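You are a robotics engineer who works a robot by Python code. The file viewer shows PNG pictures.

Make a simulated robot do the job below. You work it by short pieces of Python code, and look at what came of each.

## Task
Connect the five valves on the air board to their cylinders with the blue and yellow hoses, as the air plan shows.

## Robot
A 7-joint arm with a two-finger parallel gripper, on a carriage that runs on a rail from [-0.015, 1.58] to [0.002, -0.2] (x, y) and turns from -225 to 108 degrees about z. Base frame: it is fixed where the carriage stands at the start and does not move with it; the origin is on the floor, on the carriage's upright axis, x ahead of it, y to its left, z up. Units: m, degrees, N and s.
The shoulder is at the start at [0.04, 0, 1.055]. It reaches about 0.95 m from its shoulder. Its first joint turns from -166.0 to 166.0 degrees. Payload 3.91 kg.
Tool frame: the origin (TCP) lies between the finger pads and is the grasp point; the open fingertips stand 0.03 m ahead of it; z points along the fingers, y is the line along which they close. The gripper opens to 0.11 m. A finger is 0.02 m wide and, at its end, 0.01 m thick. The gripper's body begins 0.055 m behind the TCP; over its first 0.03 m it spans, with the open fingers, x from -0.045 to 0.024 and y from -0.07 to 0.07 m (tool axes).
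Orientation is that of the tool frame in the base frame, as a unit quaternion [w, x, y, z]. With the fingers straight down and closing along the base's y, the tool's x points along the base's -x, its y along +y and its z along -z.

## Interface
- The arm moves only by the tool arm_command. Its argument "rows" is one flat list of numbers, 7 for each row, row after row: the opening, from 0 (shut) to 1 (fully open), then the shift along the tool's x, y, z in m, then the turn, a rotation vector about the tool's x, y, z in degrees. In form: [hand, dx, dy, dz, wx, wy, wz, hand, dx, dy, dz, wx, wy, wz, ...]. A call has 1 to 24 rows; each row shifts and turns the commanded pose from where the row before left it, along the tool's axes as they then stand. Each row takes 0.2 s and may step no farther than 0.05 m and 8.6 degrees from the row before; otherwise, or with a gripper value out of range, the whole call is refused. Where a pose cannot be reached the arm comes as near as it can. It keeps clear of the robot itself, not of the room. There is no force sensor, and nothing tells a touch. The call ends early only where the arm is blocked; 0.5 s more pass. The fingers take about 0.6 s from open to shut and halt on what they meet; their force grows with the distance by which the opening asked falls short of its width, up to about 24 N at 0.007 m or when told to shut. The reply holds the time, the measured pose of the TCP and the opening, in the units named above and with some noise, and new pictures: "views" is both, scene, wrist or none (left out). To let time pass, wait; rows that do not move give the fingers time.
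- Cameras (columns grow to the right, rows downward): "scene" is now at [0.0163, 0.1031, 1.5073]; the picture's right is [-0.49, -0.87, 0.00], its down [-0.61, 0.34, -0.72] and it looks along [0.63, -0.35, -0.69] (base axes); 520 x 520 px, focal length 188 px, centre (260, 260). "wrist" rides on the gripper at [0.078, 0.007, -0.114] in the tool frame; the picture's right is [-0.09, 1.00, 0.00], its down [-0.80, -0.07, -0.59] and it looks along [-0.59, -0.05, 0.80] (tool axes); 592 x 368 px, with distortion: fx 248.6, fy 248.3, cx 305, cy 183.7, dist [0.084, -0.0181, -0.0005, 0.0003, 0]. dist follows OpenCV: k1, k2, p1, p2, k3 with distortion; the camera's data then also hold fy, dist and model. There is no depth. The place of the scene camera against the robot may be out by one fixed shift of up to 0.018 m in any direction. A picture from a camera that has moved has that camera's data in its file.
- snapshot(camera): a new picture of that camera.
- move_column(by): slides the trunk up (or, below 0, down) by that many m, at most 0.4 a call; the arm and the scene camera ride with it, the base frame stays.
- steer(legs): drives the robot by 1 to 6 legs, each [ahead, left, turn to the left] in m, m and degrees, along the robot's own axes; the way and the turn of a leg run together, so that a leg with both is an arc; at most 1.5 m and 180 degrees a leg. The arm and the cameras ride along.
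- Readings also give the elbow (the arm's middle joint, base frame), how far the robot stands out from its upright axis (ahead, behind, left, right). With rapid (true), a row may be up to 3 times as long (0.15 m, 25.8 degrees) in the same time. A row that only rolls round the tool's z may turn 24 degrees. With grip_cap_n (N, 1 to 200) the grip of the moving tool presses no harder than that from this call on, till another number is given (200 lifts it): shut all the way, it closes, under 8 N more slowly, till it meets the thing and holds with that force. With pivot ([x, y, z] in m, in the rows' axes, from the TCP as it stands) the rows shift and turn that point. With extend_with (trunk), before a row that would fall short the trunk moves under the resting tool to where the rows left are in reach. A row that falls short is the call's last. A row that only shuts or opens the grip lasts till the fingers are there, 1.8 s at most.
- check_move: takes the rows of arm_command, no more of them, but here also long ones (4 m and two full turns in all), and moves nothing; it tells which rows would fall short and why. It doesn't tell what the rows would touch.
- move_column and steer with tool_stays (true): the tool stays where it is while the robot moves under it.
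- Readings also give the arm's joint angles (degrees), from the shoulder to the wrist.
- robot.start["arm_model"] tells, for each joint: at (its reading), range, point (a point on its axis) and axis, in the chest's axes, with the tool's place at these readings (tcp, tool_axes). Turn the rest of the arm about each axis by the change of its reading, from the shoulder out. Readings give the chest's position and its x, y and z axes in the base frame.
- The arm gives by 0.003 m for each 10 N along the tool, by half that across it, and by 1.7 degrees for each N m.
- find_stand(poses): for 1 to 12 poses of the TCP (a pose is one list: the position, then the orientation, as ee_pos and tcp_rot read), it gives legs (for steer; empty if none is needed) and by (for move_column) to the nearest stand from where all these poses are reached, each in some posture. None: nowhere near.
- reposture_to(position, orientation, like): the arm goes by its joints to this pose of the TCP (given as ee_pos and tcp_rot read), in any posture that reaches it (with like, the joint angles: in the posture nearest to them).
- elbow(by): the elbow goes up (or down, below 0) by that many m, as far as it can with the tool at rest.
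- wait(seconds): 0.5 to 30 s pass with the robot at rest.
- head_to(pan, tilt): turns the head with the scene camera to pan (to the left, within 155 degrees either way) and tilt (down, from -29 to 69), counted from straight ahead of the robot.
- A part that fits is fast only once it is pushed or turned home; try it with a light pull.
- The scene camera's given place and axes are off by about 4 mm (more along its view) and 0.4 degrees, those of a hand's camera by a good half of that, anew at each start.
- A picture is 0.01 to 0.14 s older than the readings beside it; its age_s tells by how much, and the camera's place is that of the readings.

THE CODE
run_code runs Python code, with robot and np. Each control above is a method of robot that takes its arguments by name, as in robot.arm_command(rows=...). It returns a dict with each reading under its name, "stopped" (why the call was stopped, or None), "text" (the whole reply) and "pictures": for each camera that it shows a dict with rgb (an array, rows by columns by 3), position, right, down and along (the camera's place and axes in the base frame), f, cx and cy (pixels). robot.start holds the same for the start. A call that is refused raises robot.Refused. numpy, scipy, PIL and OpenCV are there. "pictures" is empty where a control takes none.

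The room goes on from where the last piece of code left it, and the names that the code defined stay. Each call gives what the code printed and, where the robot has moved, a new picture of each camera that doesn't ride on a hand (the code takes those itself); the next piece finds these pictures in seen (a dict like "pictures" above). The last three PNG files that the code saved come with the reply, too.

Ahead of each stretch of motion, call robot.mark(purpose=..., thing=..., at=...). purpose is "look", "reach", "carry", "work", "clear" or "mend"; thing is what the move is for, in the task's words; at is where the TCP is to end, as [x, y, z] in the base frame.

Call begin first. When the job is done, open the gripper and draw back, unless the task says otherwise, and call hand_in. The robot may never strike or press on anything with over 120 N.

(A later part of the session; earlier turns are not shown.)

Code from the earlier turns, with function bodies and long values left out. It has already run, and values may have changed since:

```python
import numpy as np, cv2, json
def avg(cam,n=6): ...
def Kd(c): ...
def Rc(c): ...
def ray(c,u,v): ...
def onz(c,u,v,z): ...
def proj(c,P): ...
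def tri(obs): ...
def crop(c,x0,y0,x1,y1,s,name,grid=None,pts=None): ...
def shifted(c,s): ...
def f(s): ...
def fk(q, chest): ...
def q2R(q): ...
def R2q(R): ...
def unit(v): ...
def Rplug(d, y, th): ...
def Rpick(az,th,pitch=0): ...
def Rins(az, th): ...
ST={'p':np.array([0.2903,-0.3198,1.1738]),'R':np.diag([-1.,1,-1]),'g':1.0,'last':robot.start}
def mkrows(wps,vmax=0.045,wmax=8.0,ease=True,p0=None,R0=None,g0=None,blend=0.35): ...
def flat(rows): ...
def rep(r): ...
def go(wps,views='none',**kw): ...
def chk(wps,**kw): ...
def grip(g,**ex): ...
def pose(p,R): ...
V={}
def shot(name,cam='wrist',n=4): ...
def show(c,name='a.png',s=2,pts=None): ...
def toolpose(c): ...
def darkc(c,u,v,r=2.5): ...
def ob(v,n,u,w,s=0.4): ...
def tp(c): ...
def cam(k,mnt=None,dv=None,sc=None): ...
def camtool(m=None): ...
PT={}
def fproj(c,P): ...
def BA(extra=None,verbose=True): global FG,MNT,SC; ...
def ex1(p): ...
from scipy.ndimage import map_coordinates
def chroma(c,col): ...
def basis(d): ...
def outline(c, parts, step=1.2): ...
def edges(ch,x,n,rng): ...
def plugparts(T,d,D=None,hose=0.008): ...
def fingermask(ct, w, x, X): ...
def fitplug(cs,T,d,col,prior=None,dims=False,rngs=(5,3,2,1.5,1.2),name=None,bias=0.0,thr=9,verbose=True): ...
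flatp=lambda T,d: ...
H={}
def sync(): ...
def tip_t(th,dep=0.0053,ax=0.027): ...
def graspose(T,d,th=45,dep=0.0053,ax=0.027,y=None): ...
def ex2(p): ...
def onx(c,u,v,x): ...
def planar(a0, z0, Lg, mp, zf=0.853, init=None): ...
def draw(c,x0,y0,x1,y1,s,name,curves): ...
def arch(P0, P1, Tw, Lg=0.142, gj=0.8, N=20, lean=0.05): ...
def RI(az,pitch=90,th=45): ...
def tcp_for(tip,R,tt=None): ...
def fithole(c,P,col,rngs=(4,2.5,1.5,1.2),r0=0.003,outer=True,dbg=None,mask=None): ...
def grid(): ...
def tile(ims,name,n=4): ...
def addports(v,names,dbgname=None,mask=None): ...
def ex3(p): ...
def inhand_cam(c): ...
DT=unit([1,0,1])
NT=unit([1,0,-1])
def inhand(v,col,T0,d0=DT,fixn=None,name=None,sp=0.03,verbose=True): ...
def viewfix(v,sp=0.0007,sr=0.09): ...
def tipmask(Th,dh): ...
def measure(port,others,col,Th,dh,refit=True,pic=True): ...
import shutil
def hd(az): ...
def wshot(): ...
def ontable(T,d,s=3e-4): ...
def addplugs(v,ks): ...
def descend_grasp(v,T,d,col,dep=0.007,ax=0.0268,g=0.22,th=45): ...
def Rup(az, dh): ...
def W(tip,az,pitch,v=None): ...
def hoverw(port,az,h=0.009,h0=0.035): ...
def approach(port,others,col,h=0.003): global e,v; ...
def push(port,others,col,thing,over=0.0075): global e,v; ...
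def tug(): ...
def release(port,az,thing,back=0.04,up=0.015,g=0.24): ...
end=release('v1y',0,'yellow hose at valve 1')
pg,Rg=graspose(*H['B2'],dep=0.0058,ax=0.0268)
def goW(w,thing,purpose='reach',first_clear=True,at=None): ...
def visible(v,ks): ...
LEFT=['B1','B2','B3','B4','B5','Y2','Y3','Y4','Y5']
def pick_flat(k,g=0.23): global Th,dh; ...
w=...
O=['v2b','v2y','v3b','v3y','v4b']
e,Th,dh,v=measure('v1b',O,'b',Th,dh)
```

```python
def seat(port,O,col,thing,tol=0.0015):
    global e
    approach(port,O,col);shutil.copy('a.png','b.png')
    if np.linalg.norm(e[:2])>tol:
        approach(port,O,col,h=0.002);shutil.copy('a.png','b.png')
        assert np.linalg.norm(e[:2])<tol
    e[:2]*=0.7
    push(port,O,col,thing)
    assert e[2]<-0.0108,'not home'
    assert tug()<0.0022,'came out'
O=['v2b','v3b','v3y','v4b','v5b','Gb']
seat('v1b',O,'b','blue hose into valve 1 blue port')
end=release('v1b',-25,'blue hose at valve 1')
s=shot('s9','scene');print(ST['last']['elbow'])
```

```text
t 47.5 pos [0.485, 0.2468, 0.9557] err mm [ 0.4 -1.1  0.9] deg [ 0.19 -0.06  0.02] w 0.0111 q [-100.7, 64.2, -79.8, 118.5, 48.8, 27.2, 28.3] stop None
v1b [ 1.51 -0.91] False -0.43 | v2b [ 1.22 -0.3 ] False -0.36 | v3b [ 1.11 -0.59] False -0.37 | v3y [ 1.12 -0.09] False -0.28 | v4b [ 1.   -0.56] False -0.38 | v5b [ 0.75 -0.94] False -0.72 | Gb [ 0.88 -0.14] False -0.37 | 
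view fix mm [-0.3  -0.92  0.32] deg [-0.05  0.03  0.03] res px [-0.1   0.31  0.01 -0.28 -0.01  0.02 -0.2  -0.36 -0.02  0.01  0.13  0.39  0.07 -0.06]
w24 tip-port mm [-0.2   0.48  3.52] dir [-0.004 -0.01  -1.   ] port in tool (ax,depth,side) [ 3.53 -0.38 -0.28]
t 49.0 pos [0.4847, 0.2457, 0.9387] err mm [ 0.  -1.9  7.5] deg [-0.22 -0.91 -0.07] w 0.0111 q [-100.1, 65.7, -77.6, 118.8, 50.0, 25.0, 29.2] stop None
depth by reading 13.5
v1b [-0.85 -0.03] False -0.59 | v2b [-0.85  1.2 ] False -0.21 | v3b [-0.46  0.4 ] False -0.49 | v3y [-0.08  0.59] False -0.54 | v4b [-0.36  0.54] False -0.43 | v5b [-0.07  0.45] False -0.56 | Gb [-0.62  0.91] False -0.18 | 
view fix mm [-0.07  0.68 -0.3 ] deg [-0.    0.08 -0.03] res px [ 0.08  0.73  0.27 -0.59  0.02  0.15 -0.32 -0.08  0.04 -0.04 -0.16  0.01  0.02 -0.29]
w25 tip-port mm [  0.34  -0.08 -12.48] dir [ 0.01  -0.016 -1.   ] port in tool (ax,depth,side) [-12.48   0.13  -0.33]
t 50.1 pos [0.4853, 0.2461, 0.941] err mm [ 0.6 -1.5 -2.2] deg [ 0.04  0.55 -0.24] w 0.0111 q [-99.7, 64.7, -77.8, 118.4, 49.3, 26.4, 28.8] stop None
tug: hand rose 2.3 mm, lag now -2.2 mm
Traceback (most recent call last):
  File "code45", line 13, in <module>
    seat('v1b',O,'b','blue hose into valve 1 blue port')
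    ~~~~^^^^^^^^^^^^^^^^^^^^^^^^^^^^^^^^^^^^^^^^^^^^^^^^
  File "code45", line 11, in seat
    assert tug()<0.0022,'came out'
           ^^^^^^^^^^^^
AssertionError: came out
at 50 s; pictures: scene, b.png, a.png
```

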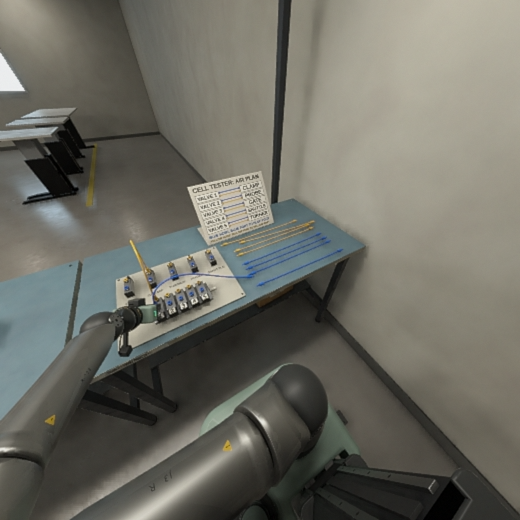

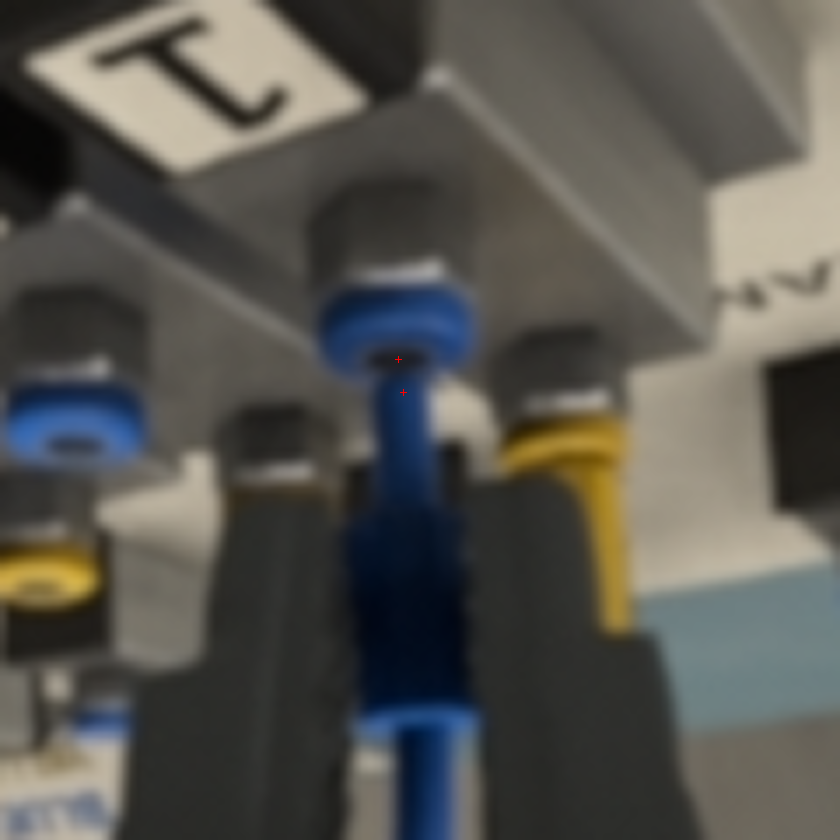

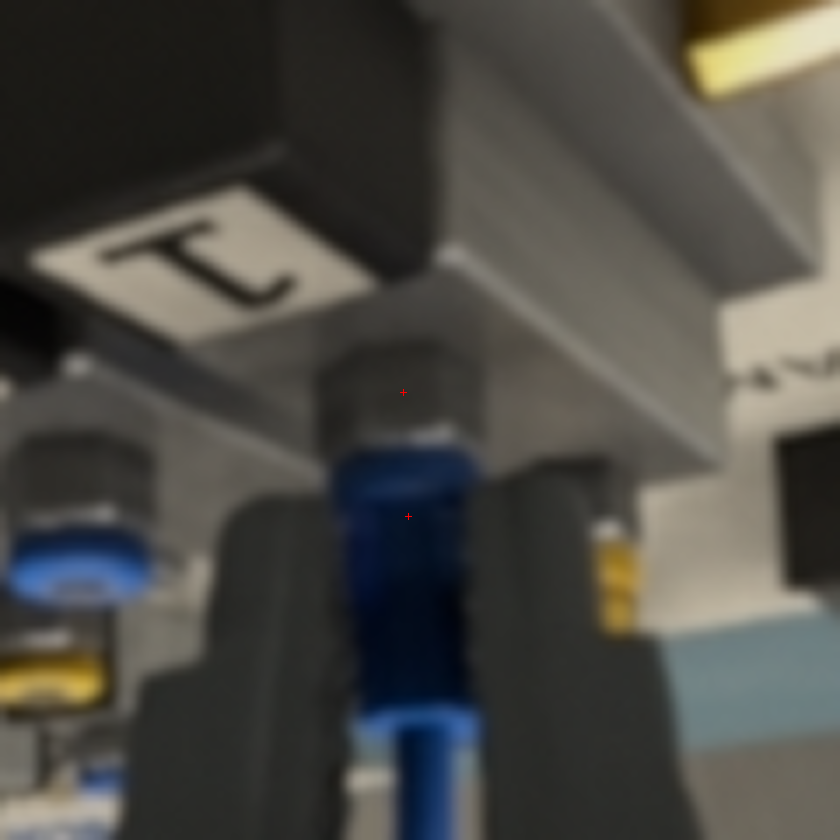

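```python
e,_,_,v=measure('v1b',O,'b',Th,dh,refit=False)
```

```text
v1b [ 0.31 -0.64] False -0.58 | v2b [0.35 0.36] False -0.33 | v3b [ 0.64 -0.28] False -0.41 | v3y [ 0.85 -0.14] False -0.69 | v4b [ 0.73 -0.28] False -0.61 | v5b [ 0.39 -0.02] False -0.39 | Gb [0.24 0.56] False -0.08 | 
view fix mm [-0.33 -0.14  0.15] deg [-0.03  0.08 -0.02] res px [ 0.16  0.55  0.16 -0.48 -0.11  0.15 -0.43  0.07 -0.17  0.12  0.18 -0.16  0.01 -0.38]
w26 tip-port mm [  0.26  -0.1  -11.45] dir [-0.016 -0.011 -1.   ] port in tool (ax,depth,side) [-11.45   0.38  -0.33]
at 50 s; pictures: a.png
```

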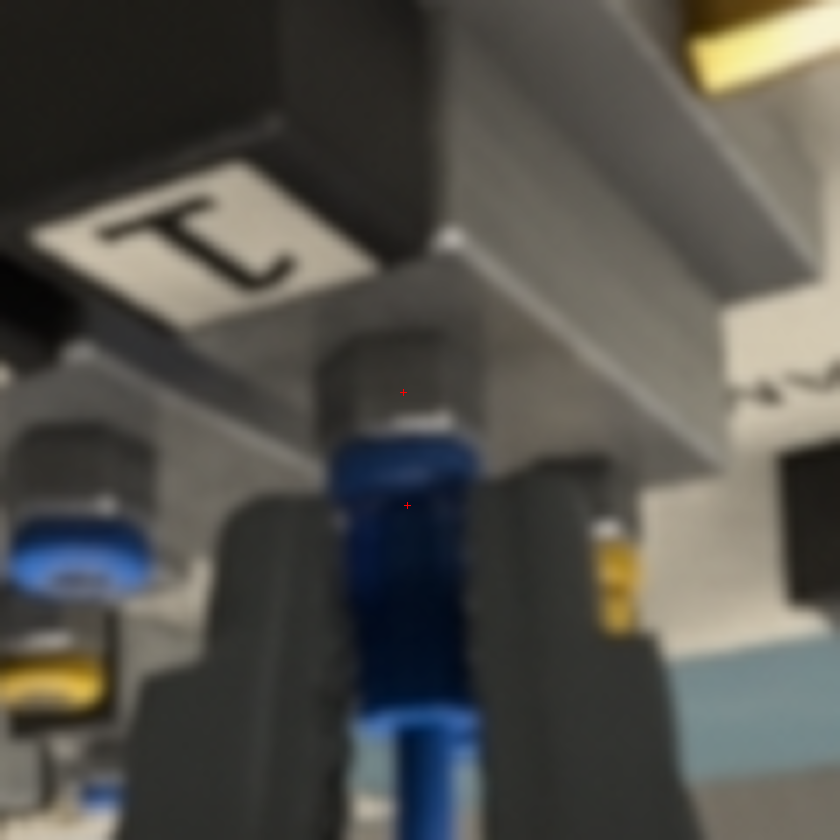

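```python
r=go([(ST['p']+[0,0,0.0025],None,0,0.003)])
e,_,_,v=measure('v1b',O,'b',Th,dh,refit=False)
```

```text
t 50.5 pos [0.4853, 0.2462, 0.9438] err mm [ 0.6 -1.4 -1.9] deg [ 0.16  0.31 -0.03] w 0.0111 q [-99.8, 64.4, -78.1, 118.5, 49.1, 26.3, 28.6] stop None
v1b [ 0.77 -0.29] False -0.47 | v2b [0.79 1.07] False -0.38 | v3b [0.95 0.24] False -0.4 | v3y [1.16 0.13] False -0.52 | v4b [0.99 0.06] False -0.64 | v5b [0.56 0.95] False -0.11 | Gb [0.59 0.4 ] False -0.28 | 
view fix mm [-0.4  -0.47 -0.18] deg [ 0.04  0.04 -0.02] res px [ 0.14  0.62  0.08 -0.74 -0.11  0.09 -0.45  0.17 -0.16  0.27  0.26 -0.61  0.02 -0.18]
w27 tip-port mm [ 0.44 -0.14 -8.28] dir [-0.012 -0.009 -1.   ] port in tool (ax,depth,side) [-8.27  0.51 -0.26]
at 51 s; pictures: scene, a.png
```

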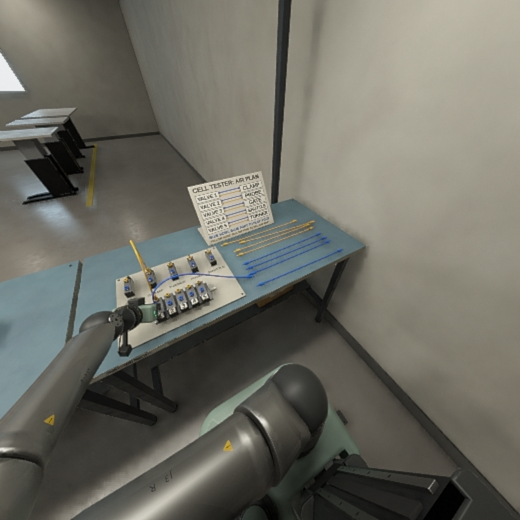

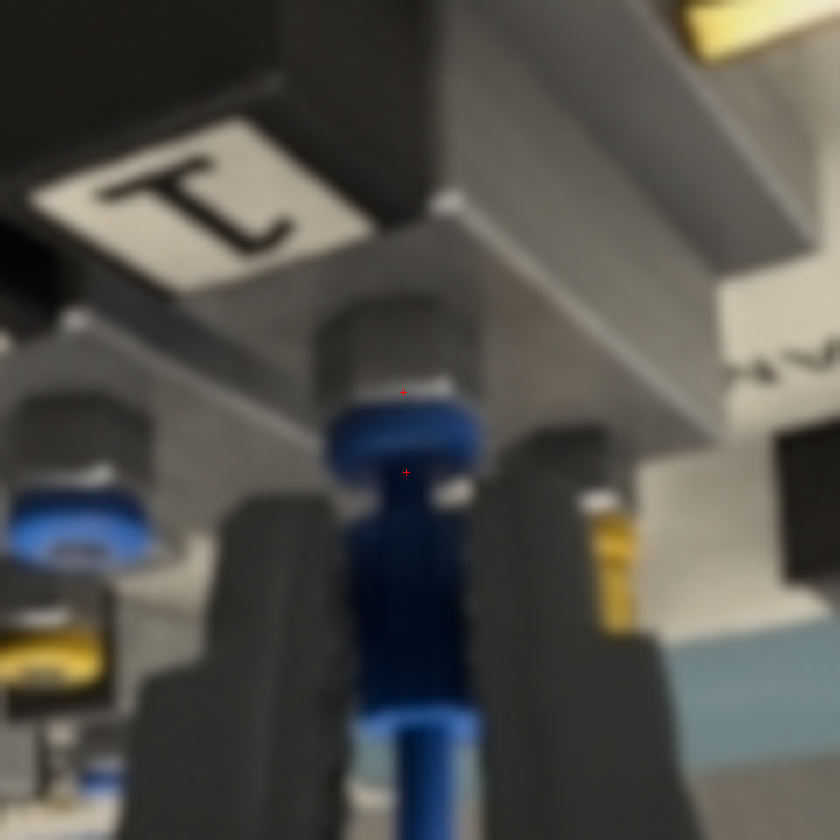

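```python
robot.mark(purpose='mend',thing='blue hose into valve 1 blue port',at=list(map(float,np.array(r['ee_pos'])-[0,0,0.005])))
def topfit(v,col,port):
    # height of the sleeve's top face over the port, from the picture alone
    c=V[v];a=c['rgb'].astype(float);lum=a[160:182,300:308].mean((1,2));return lum
r=go([(ST['p']+[0,0,-0.0135],None,0,0.005)])
e,_,_,va=measure('v1b',O,'b',Th,dh,refit=False);shutil.copy('a.png','b.png')
r=go([(ST['p']+[0,0,-0.004],None,0,0.003)])
e,_,_,vb=measure('v1b',O,'b',Th,dh,refit=False)
for k in('w24','w25','w26','w27',va,vb): print(k,np.round(topfit(k,'b','v1b')).astype(int))
```

```text
t 51.5 pos [0.4835, 0.2471, 0.9385] err mm [-1.2 -0.5  6.3] deg [-0.28 -0.9  -0.22] w 0.0111 q [-100.1, 65.7, -77.6, 118.6, 49.5, 25.3, 29.7] stop None
v1b [-0.   -2.19] False -1.04 | v2b [-0.04 -0.31] False -0.33 | v3b [ 0.07 -1.18] False -0.52 | v3y [ 0.41 -0.56] False -0.53 | v4b [ 0.13 -0.54] False -0.34 | v5b [ 0.2  -0.95] False -0.61 | Gb [0.3  0.17] False -0.13 | 
view fix mm [ 0.12 -0.11  0.63] deg [-0.05  0.1  -0.03] res px [ 0.11  1.26  0.14 -0.56  0.04  0.35 -0.3  -0.08 -0.01 -0.26 -0.06  0.18 -0.03 -0.44]
w28 tip-port mm [  0.37   0.14 -12.45] dir [ 0.009 -0.018 -1.   ] port in tool (ax,depth,side) [-12.44   0.07  -0.58]
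t 52.1 pos [0.4834, 0.2472, 0.938] err mm [-1.3 -0.4  9.8] deg [-0.44 -1.13 -0.26] w 0.0111 q [-100.1, 65.9, -77.5, 118.6, 49.6, 24.9, 29.8] stop None
v1b [ 0.19 -1.44] False -0.67 | v2b [-0.42  0.02] False -0.21 | v3b [-0.47 -0.55] False -0.47 | v3y [ 0.05 -0.1 ] False -0.52 | v4b [-0.73  0.13] False -0.14 | v5b [-0.67 -0.21] False -0.49 | Gb [0.81 0.27] False -0.05 | 
view fix mm [ 1.01 -0.59  0.01] deg [0.   0.07 0.01] res px [-0.13  0.98  0.18 -0.37  0.05  0.28 -0.25 -0.05  0.16 -0.35  0.    0.03 -0.06 -0.32]
w29 tip-port mm [  0.46   0.16 -12.74] dir [ 0.014 -0.019 -1.   ] port in tool (ax,depth,side) [-12.73   0.07  -0.62]
w24 [13 13 14 14 14 15 16 17 18 21 36 63 78 69 52 46 45 48 52 53 51 51]
w25 [13 13 14 14 15 15 16 17 18 21 36 62 78 68 52 45 45 45 46 49 55 57]
w26 [15 15 16 16 17 18 18 20 20 24 40 68 84 76 59 53 52 53 54 55 56 57]
w27 [14 14 14 15 15 16 17 18 19 22 37 65 81 73 56 50 49 50 51 52 53 54]
w28 [14 14 14 15 16 17 17 18 19 22 37 65 81 71 54 48 47 47 48 52 58 60]
w29 [14 14 14 15 16 16 17 18 19 22 36 64 81 72 54 47 46 46 48 52 56 55]
at 52 s; pictures: scene, b.png, a.png
```

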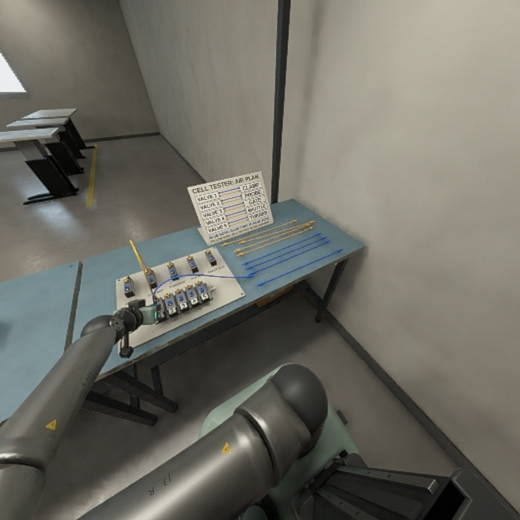

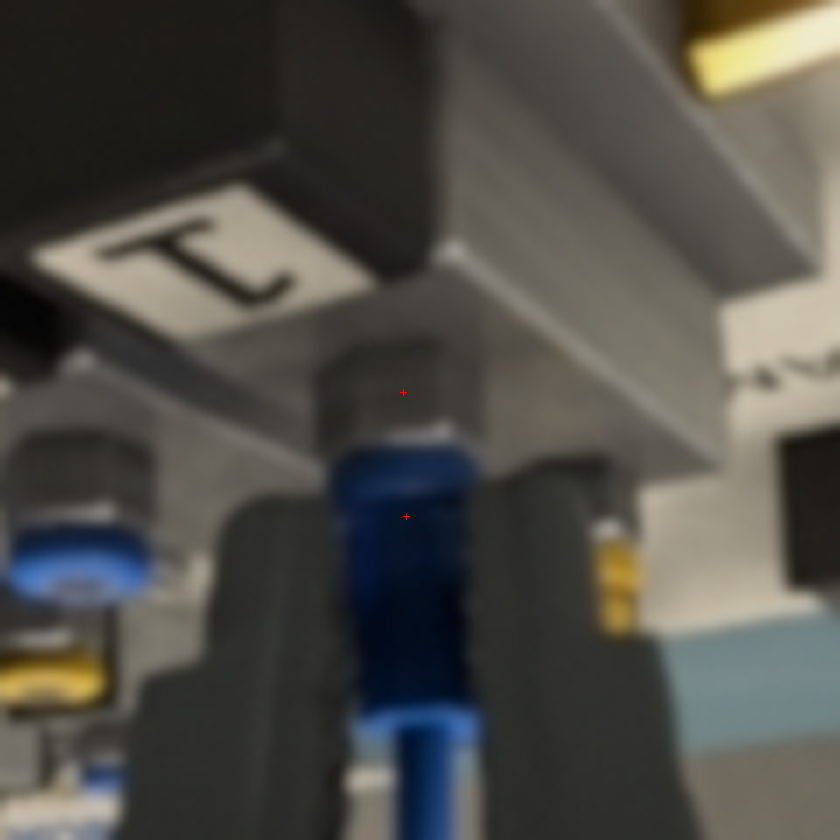

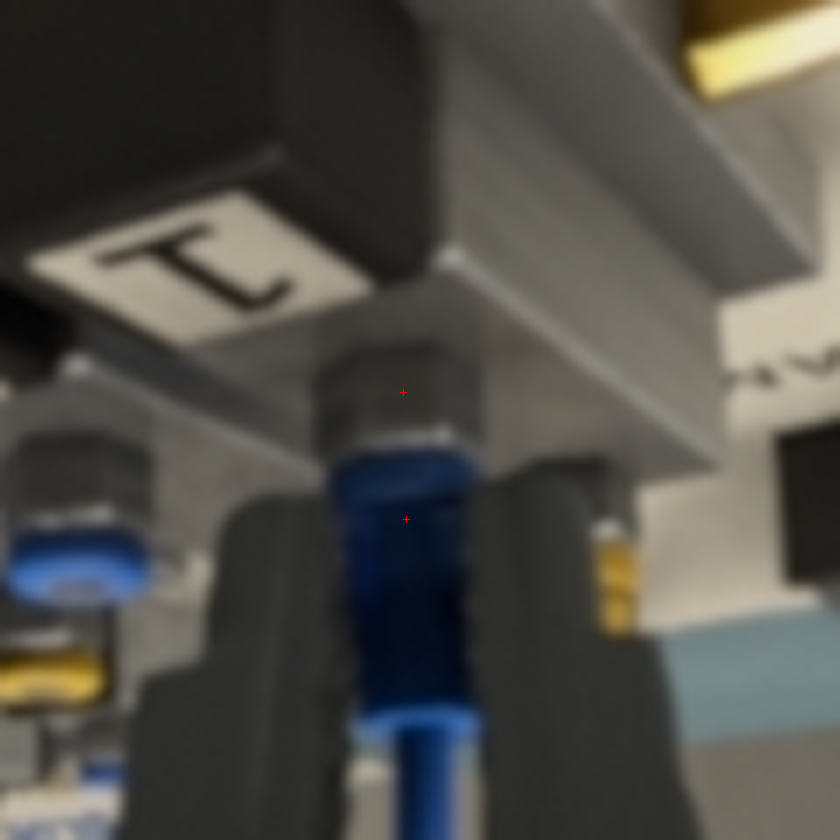

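```python
robot.mark(purpose='work',thing='light pull on the blue hose at valve 1',at=list(map(float,np.array(r['ee_pos']))))
r=go([(ST['p']+[0,0,0.0098+0.0025],None,0,0.006)])
e,_,_,va=measure('v1b',O,'b',Th,dh,refit=False)
r=go([(ST['p']+[0,0,0.0025],None,0,0.003)])
e,_,_,vb=measure('v1b',O,'b',Th,dh,refit=False)
```

```text
t 53.1 pos [0.4852, 0.2456, 0.9385] err mm [ 0.5 -2.  -2. ] deg [ 0.16  0.31 -0.03] w 0.0111 q [-99.6, 64.5, -77.4, 118.5, 49.2, 25.7, 29.0] stop None
v1b [-0.59 -3.01] False -1.15 | v2b [-0.25 -0.3 ] False -0.77 | v3b [-0.07 -1.56] False -0.64 | v3y [ 0.38 -1.24] False -0.66 | v4b [ 0.13 -1.42] False -0.67 | v5b [ 0.24 -1.39] False -0.68 | Gb [-0.02 -0.85] False -0.32 | 
view fix mm [0.04 0.19 1.25] deg [-0.03  0.04 -0.07] res px [ 0.31  1.28  0.09 -1.28  0.04  0.1  -0.41 -0.   -0.06  0.05 -0.07  0.09 -0.04 -0.18]
w30 tip-port mm [  0.29   0.1  -12.47] dir [-0.01  -0.011 -1.   ] port in tool (ax,depth,side) [-12.46   0.27  -0.52]
t 53.6 pos [0.4876, 0.2457, 0.9408] err mm [ 2.9 -1.9 -2.2] deg [ 0.24  0.67 -0.04] w 0.0111 q [-99.5, 64.2, -77.5, 118.5, 49.0, 25.9, 28.8] stop None
v1b [0.07 0.08] False -0.5 | v2b [0.27 0.73] False -0.23 | v3b [0.78 0.26] False -0.41 | v3y [0.82 0.19] False -0.58 | v4b [0.9 0.1] False -0.6 | v5b [0.73 0.38] False -0.35 | Gb [-0.47  0.41] False -0.34 | 
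view fix mm [-0.9   0.33  0.04] deg [ 0.01  0.03 -0.02] res px [ 0.16  0.35  0.2  -0.38 -0.15  0.03 -0.42  0.05 -0.15  0.15  0.11 -0.16  0.1  -0.13]
w31 tip-port mm [  0.49   0.05 -11.21] dir [-0.016 -0.008 -1.   ] port in tool (ax,depth,side) [-11.2    0.54  -0.52]
at 54 s; pictures: scene, a.png
```

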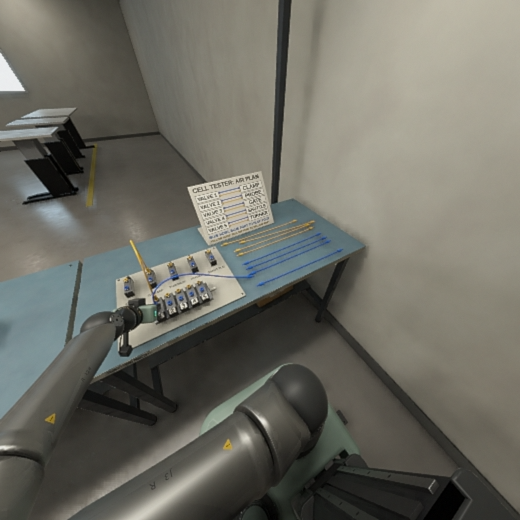

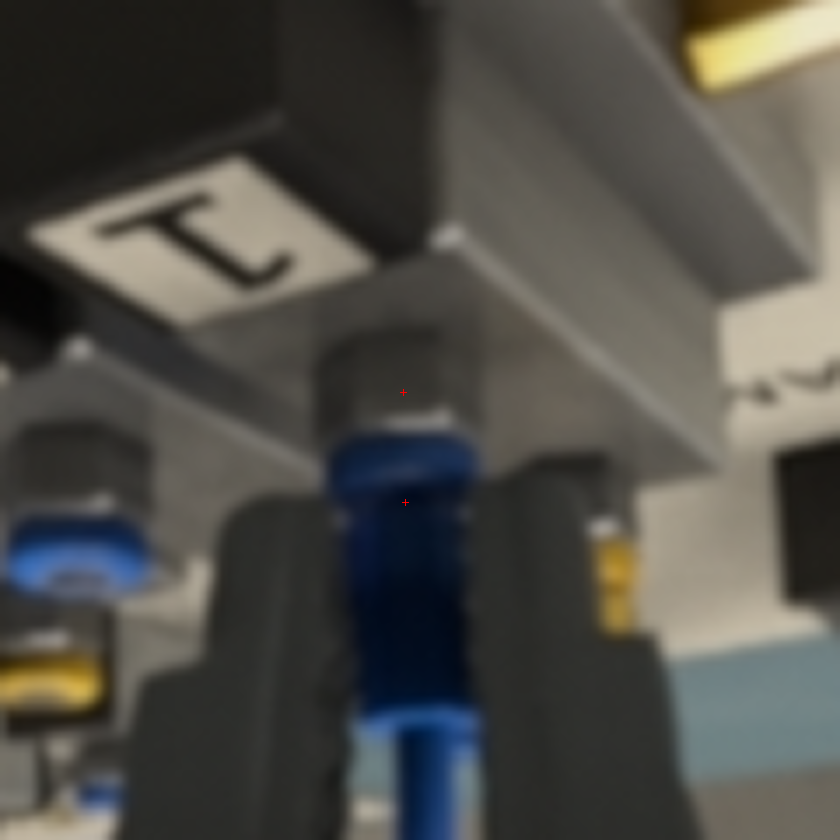

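```python
robot.mark(purpose='mend',thing='blue hose into valve 1 blue port',at=list(map(float,np.array(r['ee_pos'])-[0,0,0.002])))
r=go([(ST['p']+[0,0,-0.012],None,0,0.006)])
e,_,_,va=measure('v1b',O,'b',Th,dh,refit=False)
def release(port,az,thing,back=0.04,up=0.015,g=0.24,dz=-0.001):
    p=ST['p'].copy();end=p-hd(az)*back+[0,0,up]
    robot.mark(purpose='clear',thing=thing,at=list(map(float,end)))
    go([(p+[0,0,dz],None,g)]);v=wshot();c=V[v]
    im=np.clip((c['rgb']/255.)**0.6*255,0,255).astype(np.uint8);crop(im,265,95,345,195,6,'c.png')
    return end,v
r=go([(ST['p']+[0,0,0.0075],None,0,0.008)])
end,vr=release('v1b',-25,'blue hose at valve 1',dz=0)
def topz(v,port,dbg=None):
    # height of the sleeve's top face above the port: the step from the dark side to the lit top, and the collar as reference
    c=cam(v);P=PT[port];o=c['position'];t=unit((o-P)*[1,1,0]);s=np.cross([0,0,1.],t);hs=np.arange(0.014,0.028,0.0001)
    a=c['rgb'].astype(float).max(2);ch=chroma(c,port[-1]);out=[]
    X=np.array([P+t*np.sqrt(0.0058**2-k*k)+s*k for k in np.linspace(-.003,.003,7)])
    prof=[]
    for h in hs:
        x=fproj(c,X+[0,0,h]);prof.append(map_coordinates(a,[x[:,1],x[:,0]],order=3).mean())
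    prof=np.array(prof);g=np.gradient(prof);k=g.argmax();w=np.clip(g-0.5*g[k],0,None)*(abs(hs-hs[k])<0.0015)
    return (w*hs).sum()/w.sum()*1e3
addports(vr,O);viewfix(vr)
print('1b',topz(vr,'v1b'),[round(topz(k,'v1b'),2) for k in('w25','w26','w27','w28','w29','w30','w31',va)])
addports('w20',['v1b','v2b','v3b','v4b','Gb']);viewfix('w20');addports('w13',['Cb','Tb','Gy']);viewfix('w13')
print('1y',topz('w19','v1y'),topz('w20','v1y'),'Cy',topz('w13','Cy'))
```

```text
t 54.6 pos [0.4842, 0.2467, 0.939] err mm [-0.5 -0.9  8. ] deg [-0.06 -0.69 -0.03] w 0.0111 q [-99.9, 65.2, -77.3, 118.7, 49.3, 24.9, 29.6] stop None
v1b [ 0.3  -2.02] False -0.95 | v2b [0.34 0.01] False -0.36 | v3b [ 0.53 -1.02] False -0.54 | v3y [ 0.77 -0.68] False -0.57 | v4b [ 0.68 -0.68] False -0.54 | v5b [ 0.52 -0.89] False -0.67 | Gb [ 1.14 -0.16] False -0.2 | 
view fix mm [ 0.17 -0.47  0.57] deg [-0.05  0.07 -0.1 ] res px [ 0.26  1.03  0.16 -0.91 -0.03  0.19 -0.27  0.01 -0.16 -0.1   0.04  0.13 -0.18 -0.29]
w32 tip-port mm [  0.45   0.21 -12.23] dir [ 0.006 -0.014 -1.   ] port in tool (ax,depth,side) [-12.22   0.18  -0.64]
t 55.0 pos [0.4845, 0.2465, 0.9392] err mm [-0.2 -1.1  0.7] deg [ 0.11 -0.2   0.12] w 0.0111 q [-99.8, 64.5, -77.3, 118.8, 49.1, 25.0, 29.1] stop None
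t 55.6 pos [0.4852, 0.2448, 0.9398] err mm [ 0.5 -2.8  1.3] deg [0.21 0.04 0.01] w 0.0262 q [-99.7, 64.2, -77.2, 119.0, 49.2, 24.8, 28.9] stop None
v2b [-0.63  0.87] False -0.88 | v3b [ 0.5  -0.96] False -0.55 | v3y [ 0.27 -1.03] False -0.99 | v4b [ 0.8  -0.78] False -0.63 | v5b [ 0.62 -0.65] False -0.6 | Gb [-0.09  0.27] False 0.04 | 
view fix mm [-0.52  0.36  0.39] deg [-0.15  0.03 -0.05] res px [ 0.83 -1.29 -0.14  0.43 -0.05  0.57 -0.32  0.17 -0.02 -0.05 -0.06 -0.23]
1b 19.98524995448944 [np.float64(19.76), np.float64(21.1), np.float64(24.29), np.float64(19.79), np.float64(19.49), np.float64(20.08), np.float64(21.46), np.float64(20.15)]
v1b [-2.52  0.66] False -0.08 | v2b [-2.56  0.16] False -0.11 | v3b [-2.26  0.06] False 0.02 | v4b [-2.42 -0.15] False 0.09 | Gb [-1.6   0.65] False -0.33 | 
view fix mm [-0.25  1.39  0.  ] deg [-0.08  0.04  0.07] res px [-0.04 -0.19  0.15  0.11 -0.11  0.05  0.02  0.1   0.15 -0.22]
Cb [-0.37 -0.03] False 0.05 | Tb [-0.36 -0.33] False -0.56 | Gy [ 1.54 -0.27] False -0.27 | 
view fix mm [ 0.66  0.12 -0.13] deg [-0.06  0.    0.  ] res px [ 0.17 -0.11 -0.05  0.26 -0.06 -0.05]
1y 19.894560267743998 20.62725469506968 Cy 20.409631724809458
at 56 s; pictures: scene, a.png, c.png
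```

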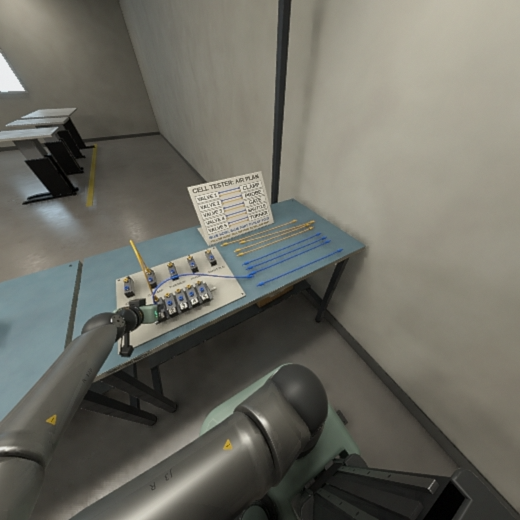

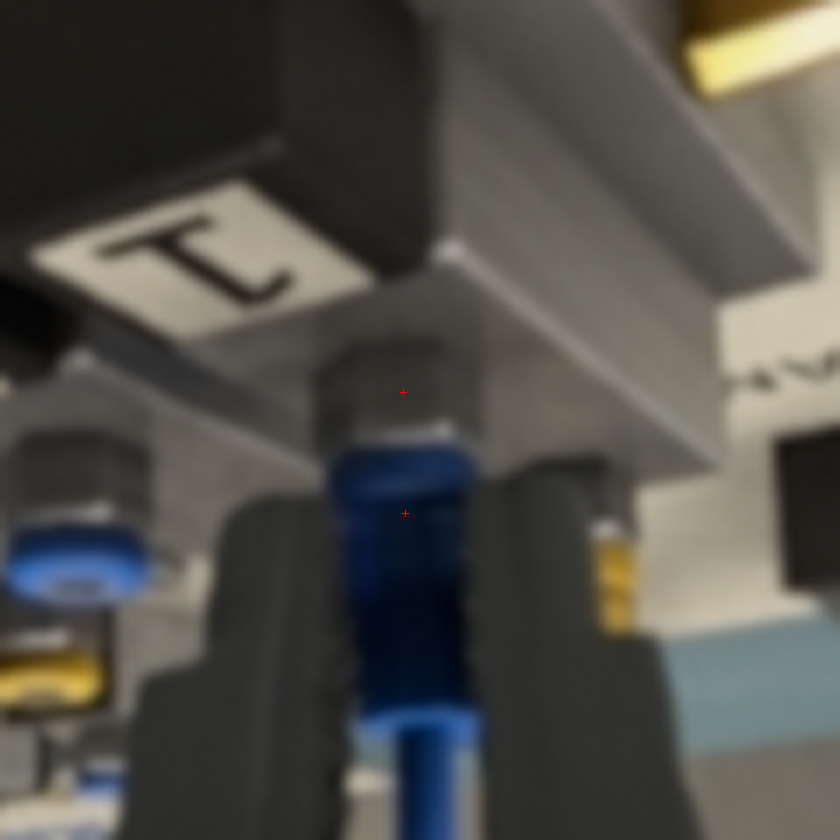

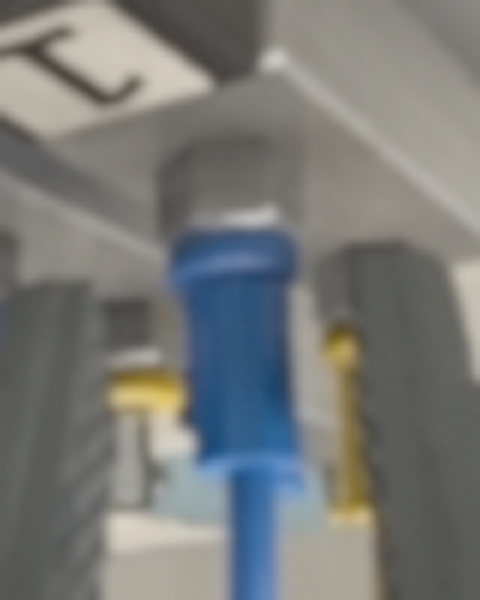

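```python
print('w23: 1y',topz('w23','v1y'),'Cy',topz('w23','Cy'))
s=shot('s10','scene');crop(s,215,245,285,305,12,'b.png',10)
w=[(end,None,0.24,0.03),([0.43,0.2,1.02],RI(-15,72),0.24),([0.41,-0.10,1.0],RI(25,45),0.24)]
chk(w);go(w[:1],ease=False)
goW(w[1:],'blue hose, free end',at=[0.49,-0.14,0.885])
v1=wshot();show(V[v1],'a.png')
```

```text
w23: 1y 20.285313570025185 Cy 19.064001940806634
12 every row is in reach
t 57.0 pos [0.4478, 0.262, 0.9532] err mm [-0.6 -2.5 -0.3] deg [0.21 0.04 0.01] w 0.0262 q [-104.8, 56.4, -74.4, 120.9, 26.4, 23.4, 50.6] stop None
t 59.7 pos [0.4097, -0.1028, 1.0017] err mm [-0.3 -2.8  1.7] deg [0.15 0.39 0.18] w 0.0262 q [-38.9, 17.0, -61.6, 124.1, 19.8, 49.6, -59.9] stop None
at 60 s; pictures: scene, b.png, a.png
```

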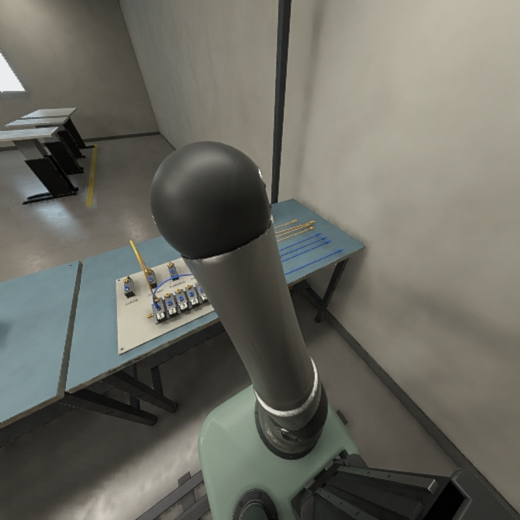

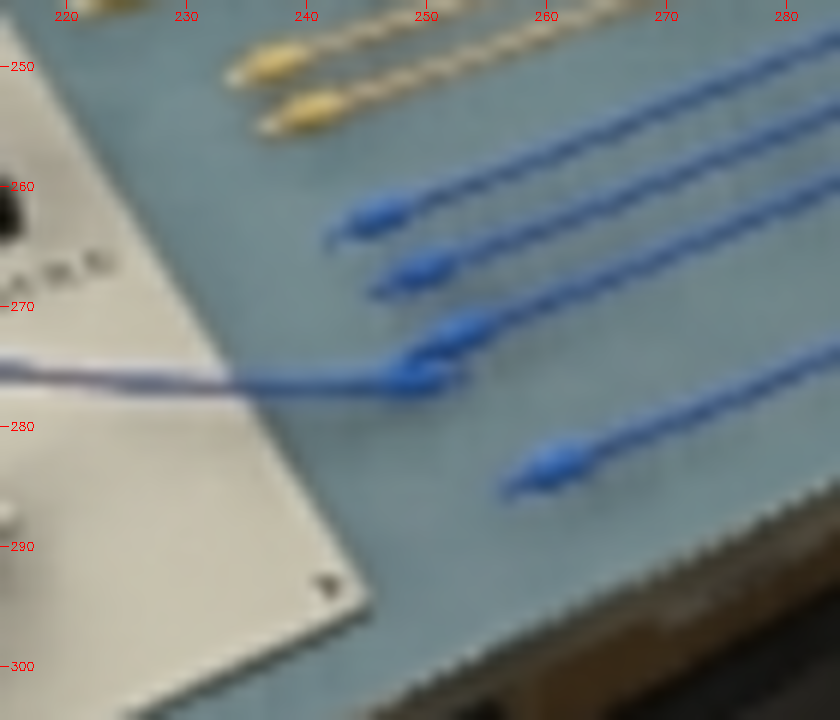

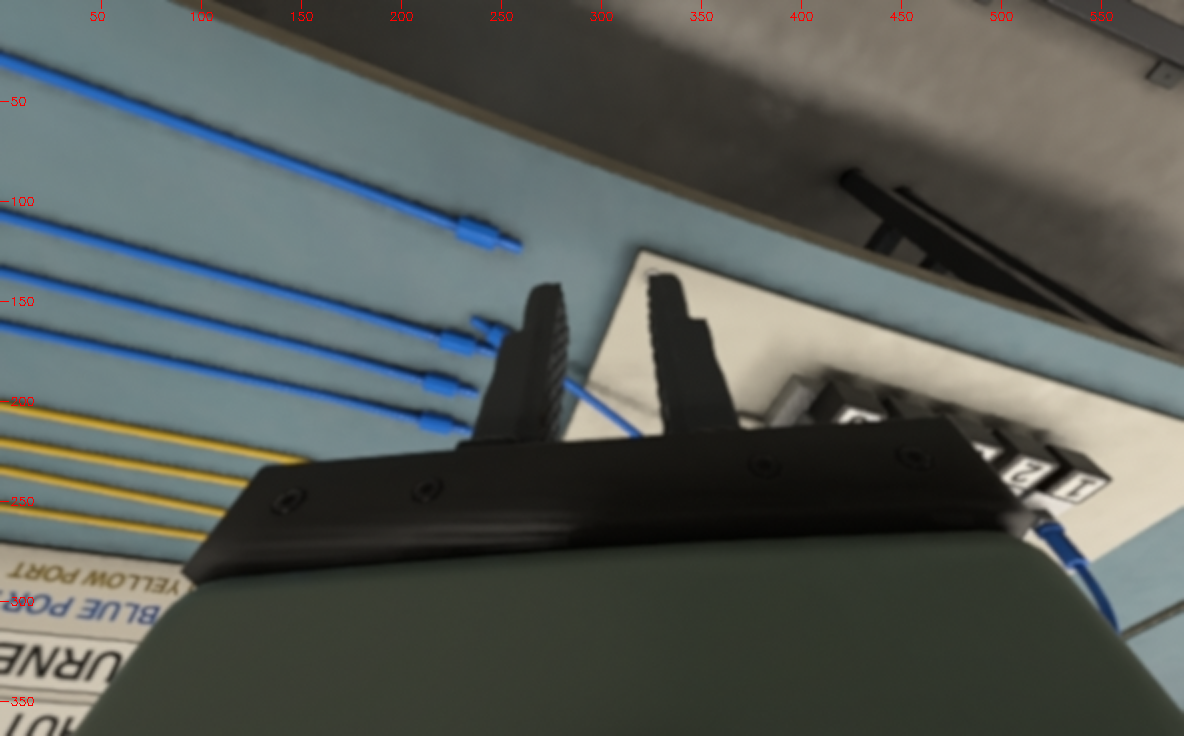

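```python
def seen(p,R,T,d,w=0.026):
    X=np.array([T-d*s for s in np.linspace(0,0.04,9)]);X=np.r_[X+R[:,1]*0.009,X-R[:,1]*0.009];Xt=(X-p)@R;ct=camtool();x=fproj(ct,Xt)
    ok=~fingermask(ct,w,x,Xt)&(x[:,1]>8)&(x[:,0]>8)&(x[:,0]<584);vd=unit(T-(p+R@ct['position']));n=unit(np.cross(d,[0,0,1.]))
    return ok.mean().round(2),round(float(np.degrees(np.arcsin(abs(vd@n)))),0),x[0].round(0)
c1=cam(v1);T=onz(c1,236,158.5,0.8533);d=unit(unit((T-PT['v1b'])*[1,1,0])-[0,0,0.27]);print(T,d)
for p,az,pt in[([0.44,-0.09,0.965],45,42),([0.45,-0.09,0.96],40,42),([0.45,-0.10,0.96],50,40),([0.46,-0.10,0.95],45,45)]: print(p,az,seen(np.array(p),RI(az,pt),T,d))
```

```text
[ 0.5064 -0.1537  0.8533] [ 0.0027 -0.9654 -0.2607]
[0.44, -0.09, 0.965] 45 (np.float64(1.0), 28.0, array([217., 124.]))
[0.45, -0.09, 0.96] 40 (np.float64(1.0), 28.0, array([223., 126.]))
[0.45, -0.1, 0.96] 50 (np.float64(0.94), 25.0, array([229., 122.]))
[0.46, -0.1, 0.95] 45 (np.float64(0.94), 27.0, array([232., 115.]))
at 60 s; pictures: none, as the robot has not moved
```

```python
go([([0.448,-0.095,0.965],RI(45,42),0.24)]);v1=wshot()
ks=visible(v1,LEFT);print(ks);addplugs(v1,ks);viewfix(v1)
az0=np.degrees(np.arctan2(d[1],d[0]))
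T,d=fitplug([cam(v1)],T,d,'b',lambda T,d:ontable(T,d)+[(np.degrees(np.arctan2(d[1],d[0]))-az0)/1],rngs=(3,2,1.5,1.2),name='b.png')
show(V[v1],'c.png')
pg,Rg=graspose(T,d);r=go([(pg+[0,0,0.04],Rg,0.22)])
v2=wshot();ks=visible(v2,LEFT);print(ks);addplugs(v2,ks);viewfix(v2);show(V[v2],'a.png')
T,d=fitplug([cam(v1),cam(v2)],T,d,'b',None,rngs=(3,2,1.5,1.2),name='b.png')
T,d=fitplug([cam(v1),cam(v2)],T,d,'b',ontable,rngs=(2,1.5,1.2))
```

```text
t 60.9 pos [0.4481, -0.0965, 0.9669] err mm [ 0.1 -1.5  1.9] deg [ 0.16 -0.08  0.18] w 0.0262 q [-29.8, 25.1, -50.2, 119.0, 22.2, 48.0, -78.5] stop None
['B1', 'B3', 'B4', 'B5']
view fix mm [ 0.34 -1.3  -0.82] deg [-0.02  0.04  0.01] res px [-0.25  0.27 -0.04 -0.21 -0.19 -0.26  0.42  0.02]
T [ 0.509  -0.1543  0.8531] d [-0.1738 -0.9446 -0.2783] az -100.4 pitch 16.2 n [67] rms 0.52 
t 62.6 pos [0.5153, -0.1231, 0.9254] err mm [ 0.3 -1.4 -0.9] deg [0.11 0.33 0.04] w 0.0253 q [-34.4, 43.2, -50.1, 107.8, 4.3, 43.2, -90.2] stop None
['B5', 'Y2', 'Y3']
view fix mm [0.19 0.15 1.24] deg [-0.01 -0.09 -0.01] res px [ 0.16 -0.07  0.29  0.25 -0.61 -0.12]
T [ 0.5084 -0.1532  0.8546] d [-0.1996 -0.9491 -0.2436] az -101.9 pitch 14.1 n [59, 77] rms 0.31 
T [ 0.5085 -0.1534  0.8542] d [-0.1953 -0.9458 -0.2596] az -101.7 pitch 15.0 n [59, 76] rms 0.29
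at 63 s; pictures: scene, c.png, a.png, b.png
```

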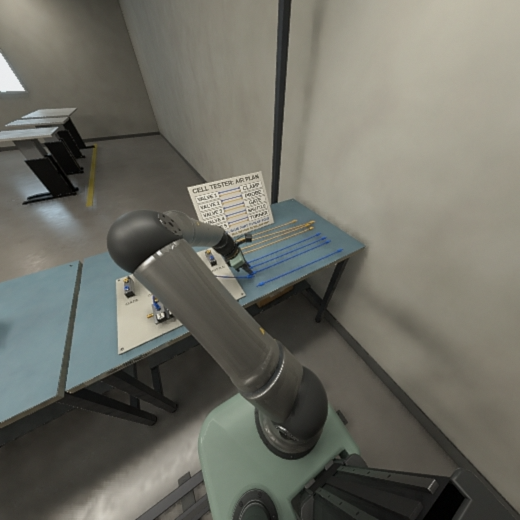

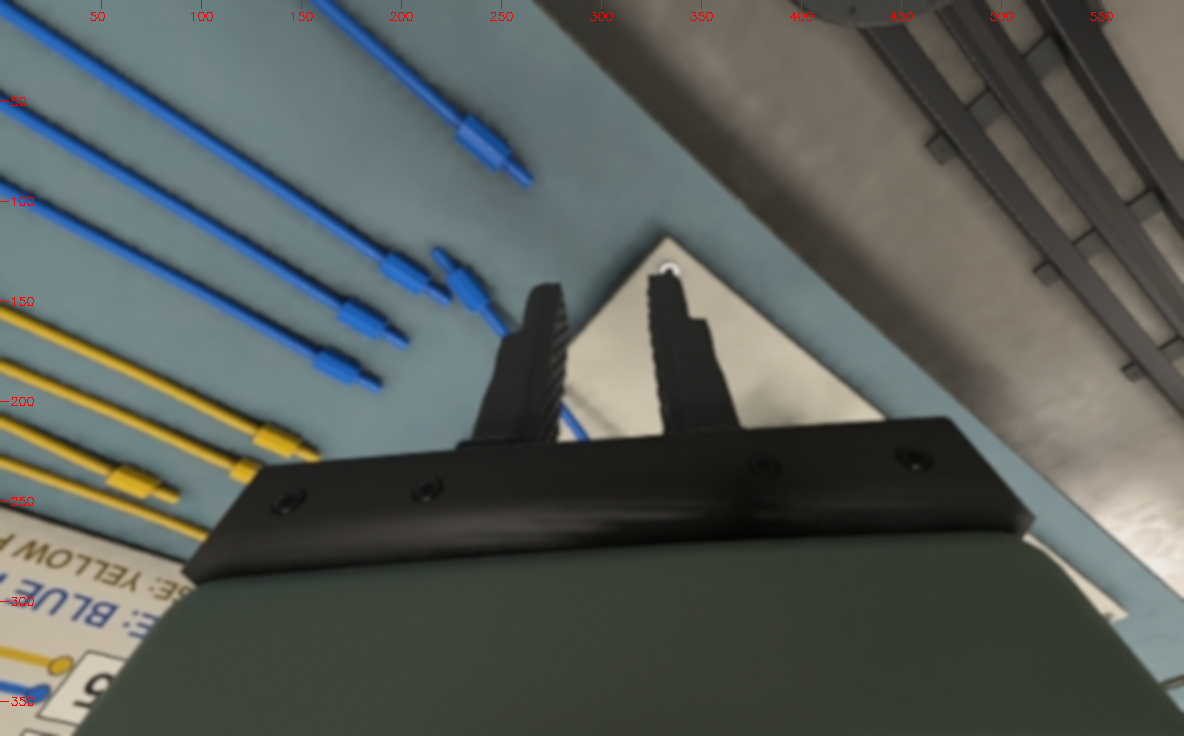

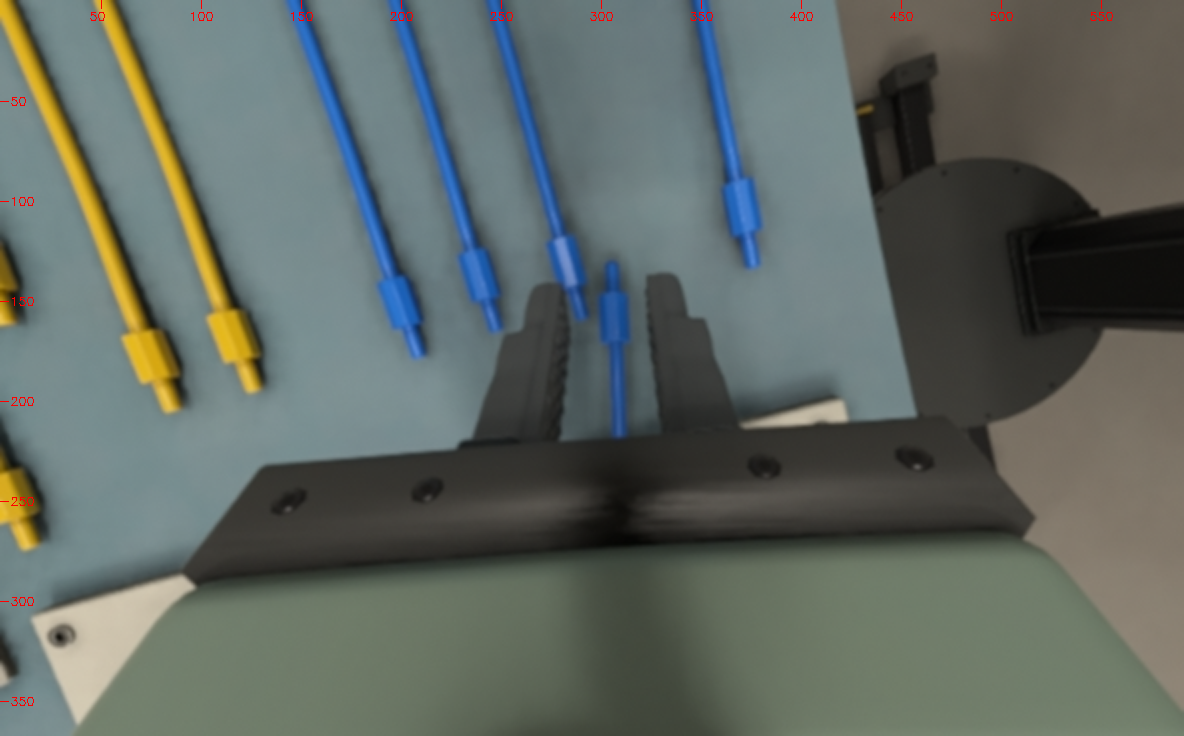

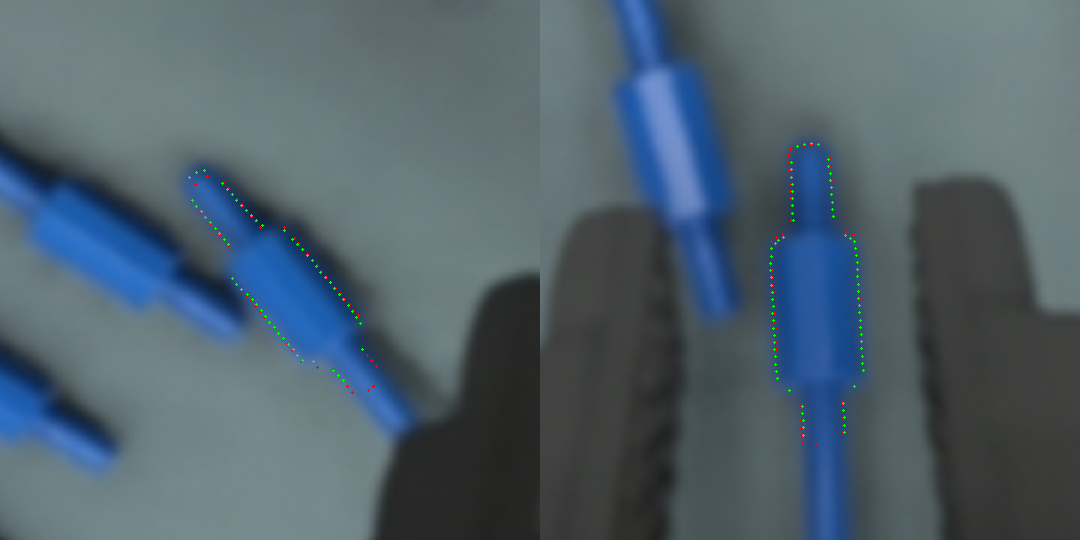

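```python
def pick_tail(v2,T,d,col,dep=0.0065,ax=0.027,g=0.22,ztip=None):
    global Th,dh
    v3=descend_grasp(v2,T,d,col,dep=dep,ax=ax,g=g)
    ks=visible(v3,LEFT)
    if len(ks)>=2: addplugs(v3,ks);viewfix(v3,sp=0.0005)
    cc=cam(v3);cc['w']=0.0135;p,R=cc['tool'];zt=T[2] if ztip is None else ztip
    T3,d3=fitplug([cc],T,d,col,lambda T_,d_:[(T_[2]-zt)/2e-5,(d_[2]-d[2])/0.003],rngs=(3,2,1.5,1.2),name='b.png')
    Th=R.T@(T3-p);dh=R.T@d3
    print('in hand: axial %.1f depth %.1f side %.1f tilt %.1f yaw %.1f'%(Th@DT*1e3,Th@NT*1e3,Th[1]*1e3,np.degrees(np.arcsin(dh@NT)),np.degrees(np.arcsin(dh[1]))),ks);show(V[v3],'a.png')
pick_tail(v2,T,d,'b',dep=0.0058,ax=0.028,g=0.2,ztip=0.8536)
```

```text
t 63.6 pos [0.5155, -0.1206, 0.8858] err mm [ 0.4 -2.4 -0.7] deg [-0.01  0.22 -0.07] w 0.0221 q [-33.3, 48.0, -47.7, 107.8, 5.7, 40.1, -87.2] stop None
grasp err mm [-0.  -1.3 -0.7]
t 64.2 pos [0.5153, -0.1206, 0.8859] err mm [ 0.2 -2.4 -0.6] deg [-0.01  0.22 -0.07] w 0.0113 q [-33.4, 48.0, -47.7, 107.8, 5.7, 40.1, -87.2] stop None
view fix mm [ 0.21 -0.53 -0.1 ] deg [-0.01 -0.03  0.14] res px [-0.26 -0.24  0.38 -0.11 -0.15  0.27]
T [ 0.5089 -0.1534  0.8536] d [-0.2028 -0.9445 -0.2586] az -102.1 pitch 15.0 n [102] rms 0.36 
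in hand: axial 40.7 depth -22.2 side 0.1 tilt 0.1 yaw 0.5 ['B1', 'B5', 'Y2']
at 64 s; pictures: scene, b.png, a.png
```

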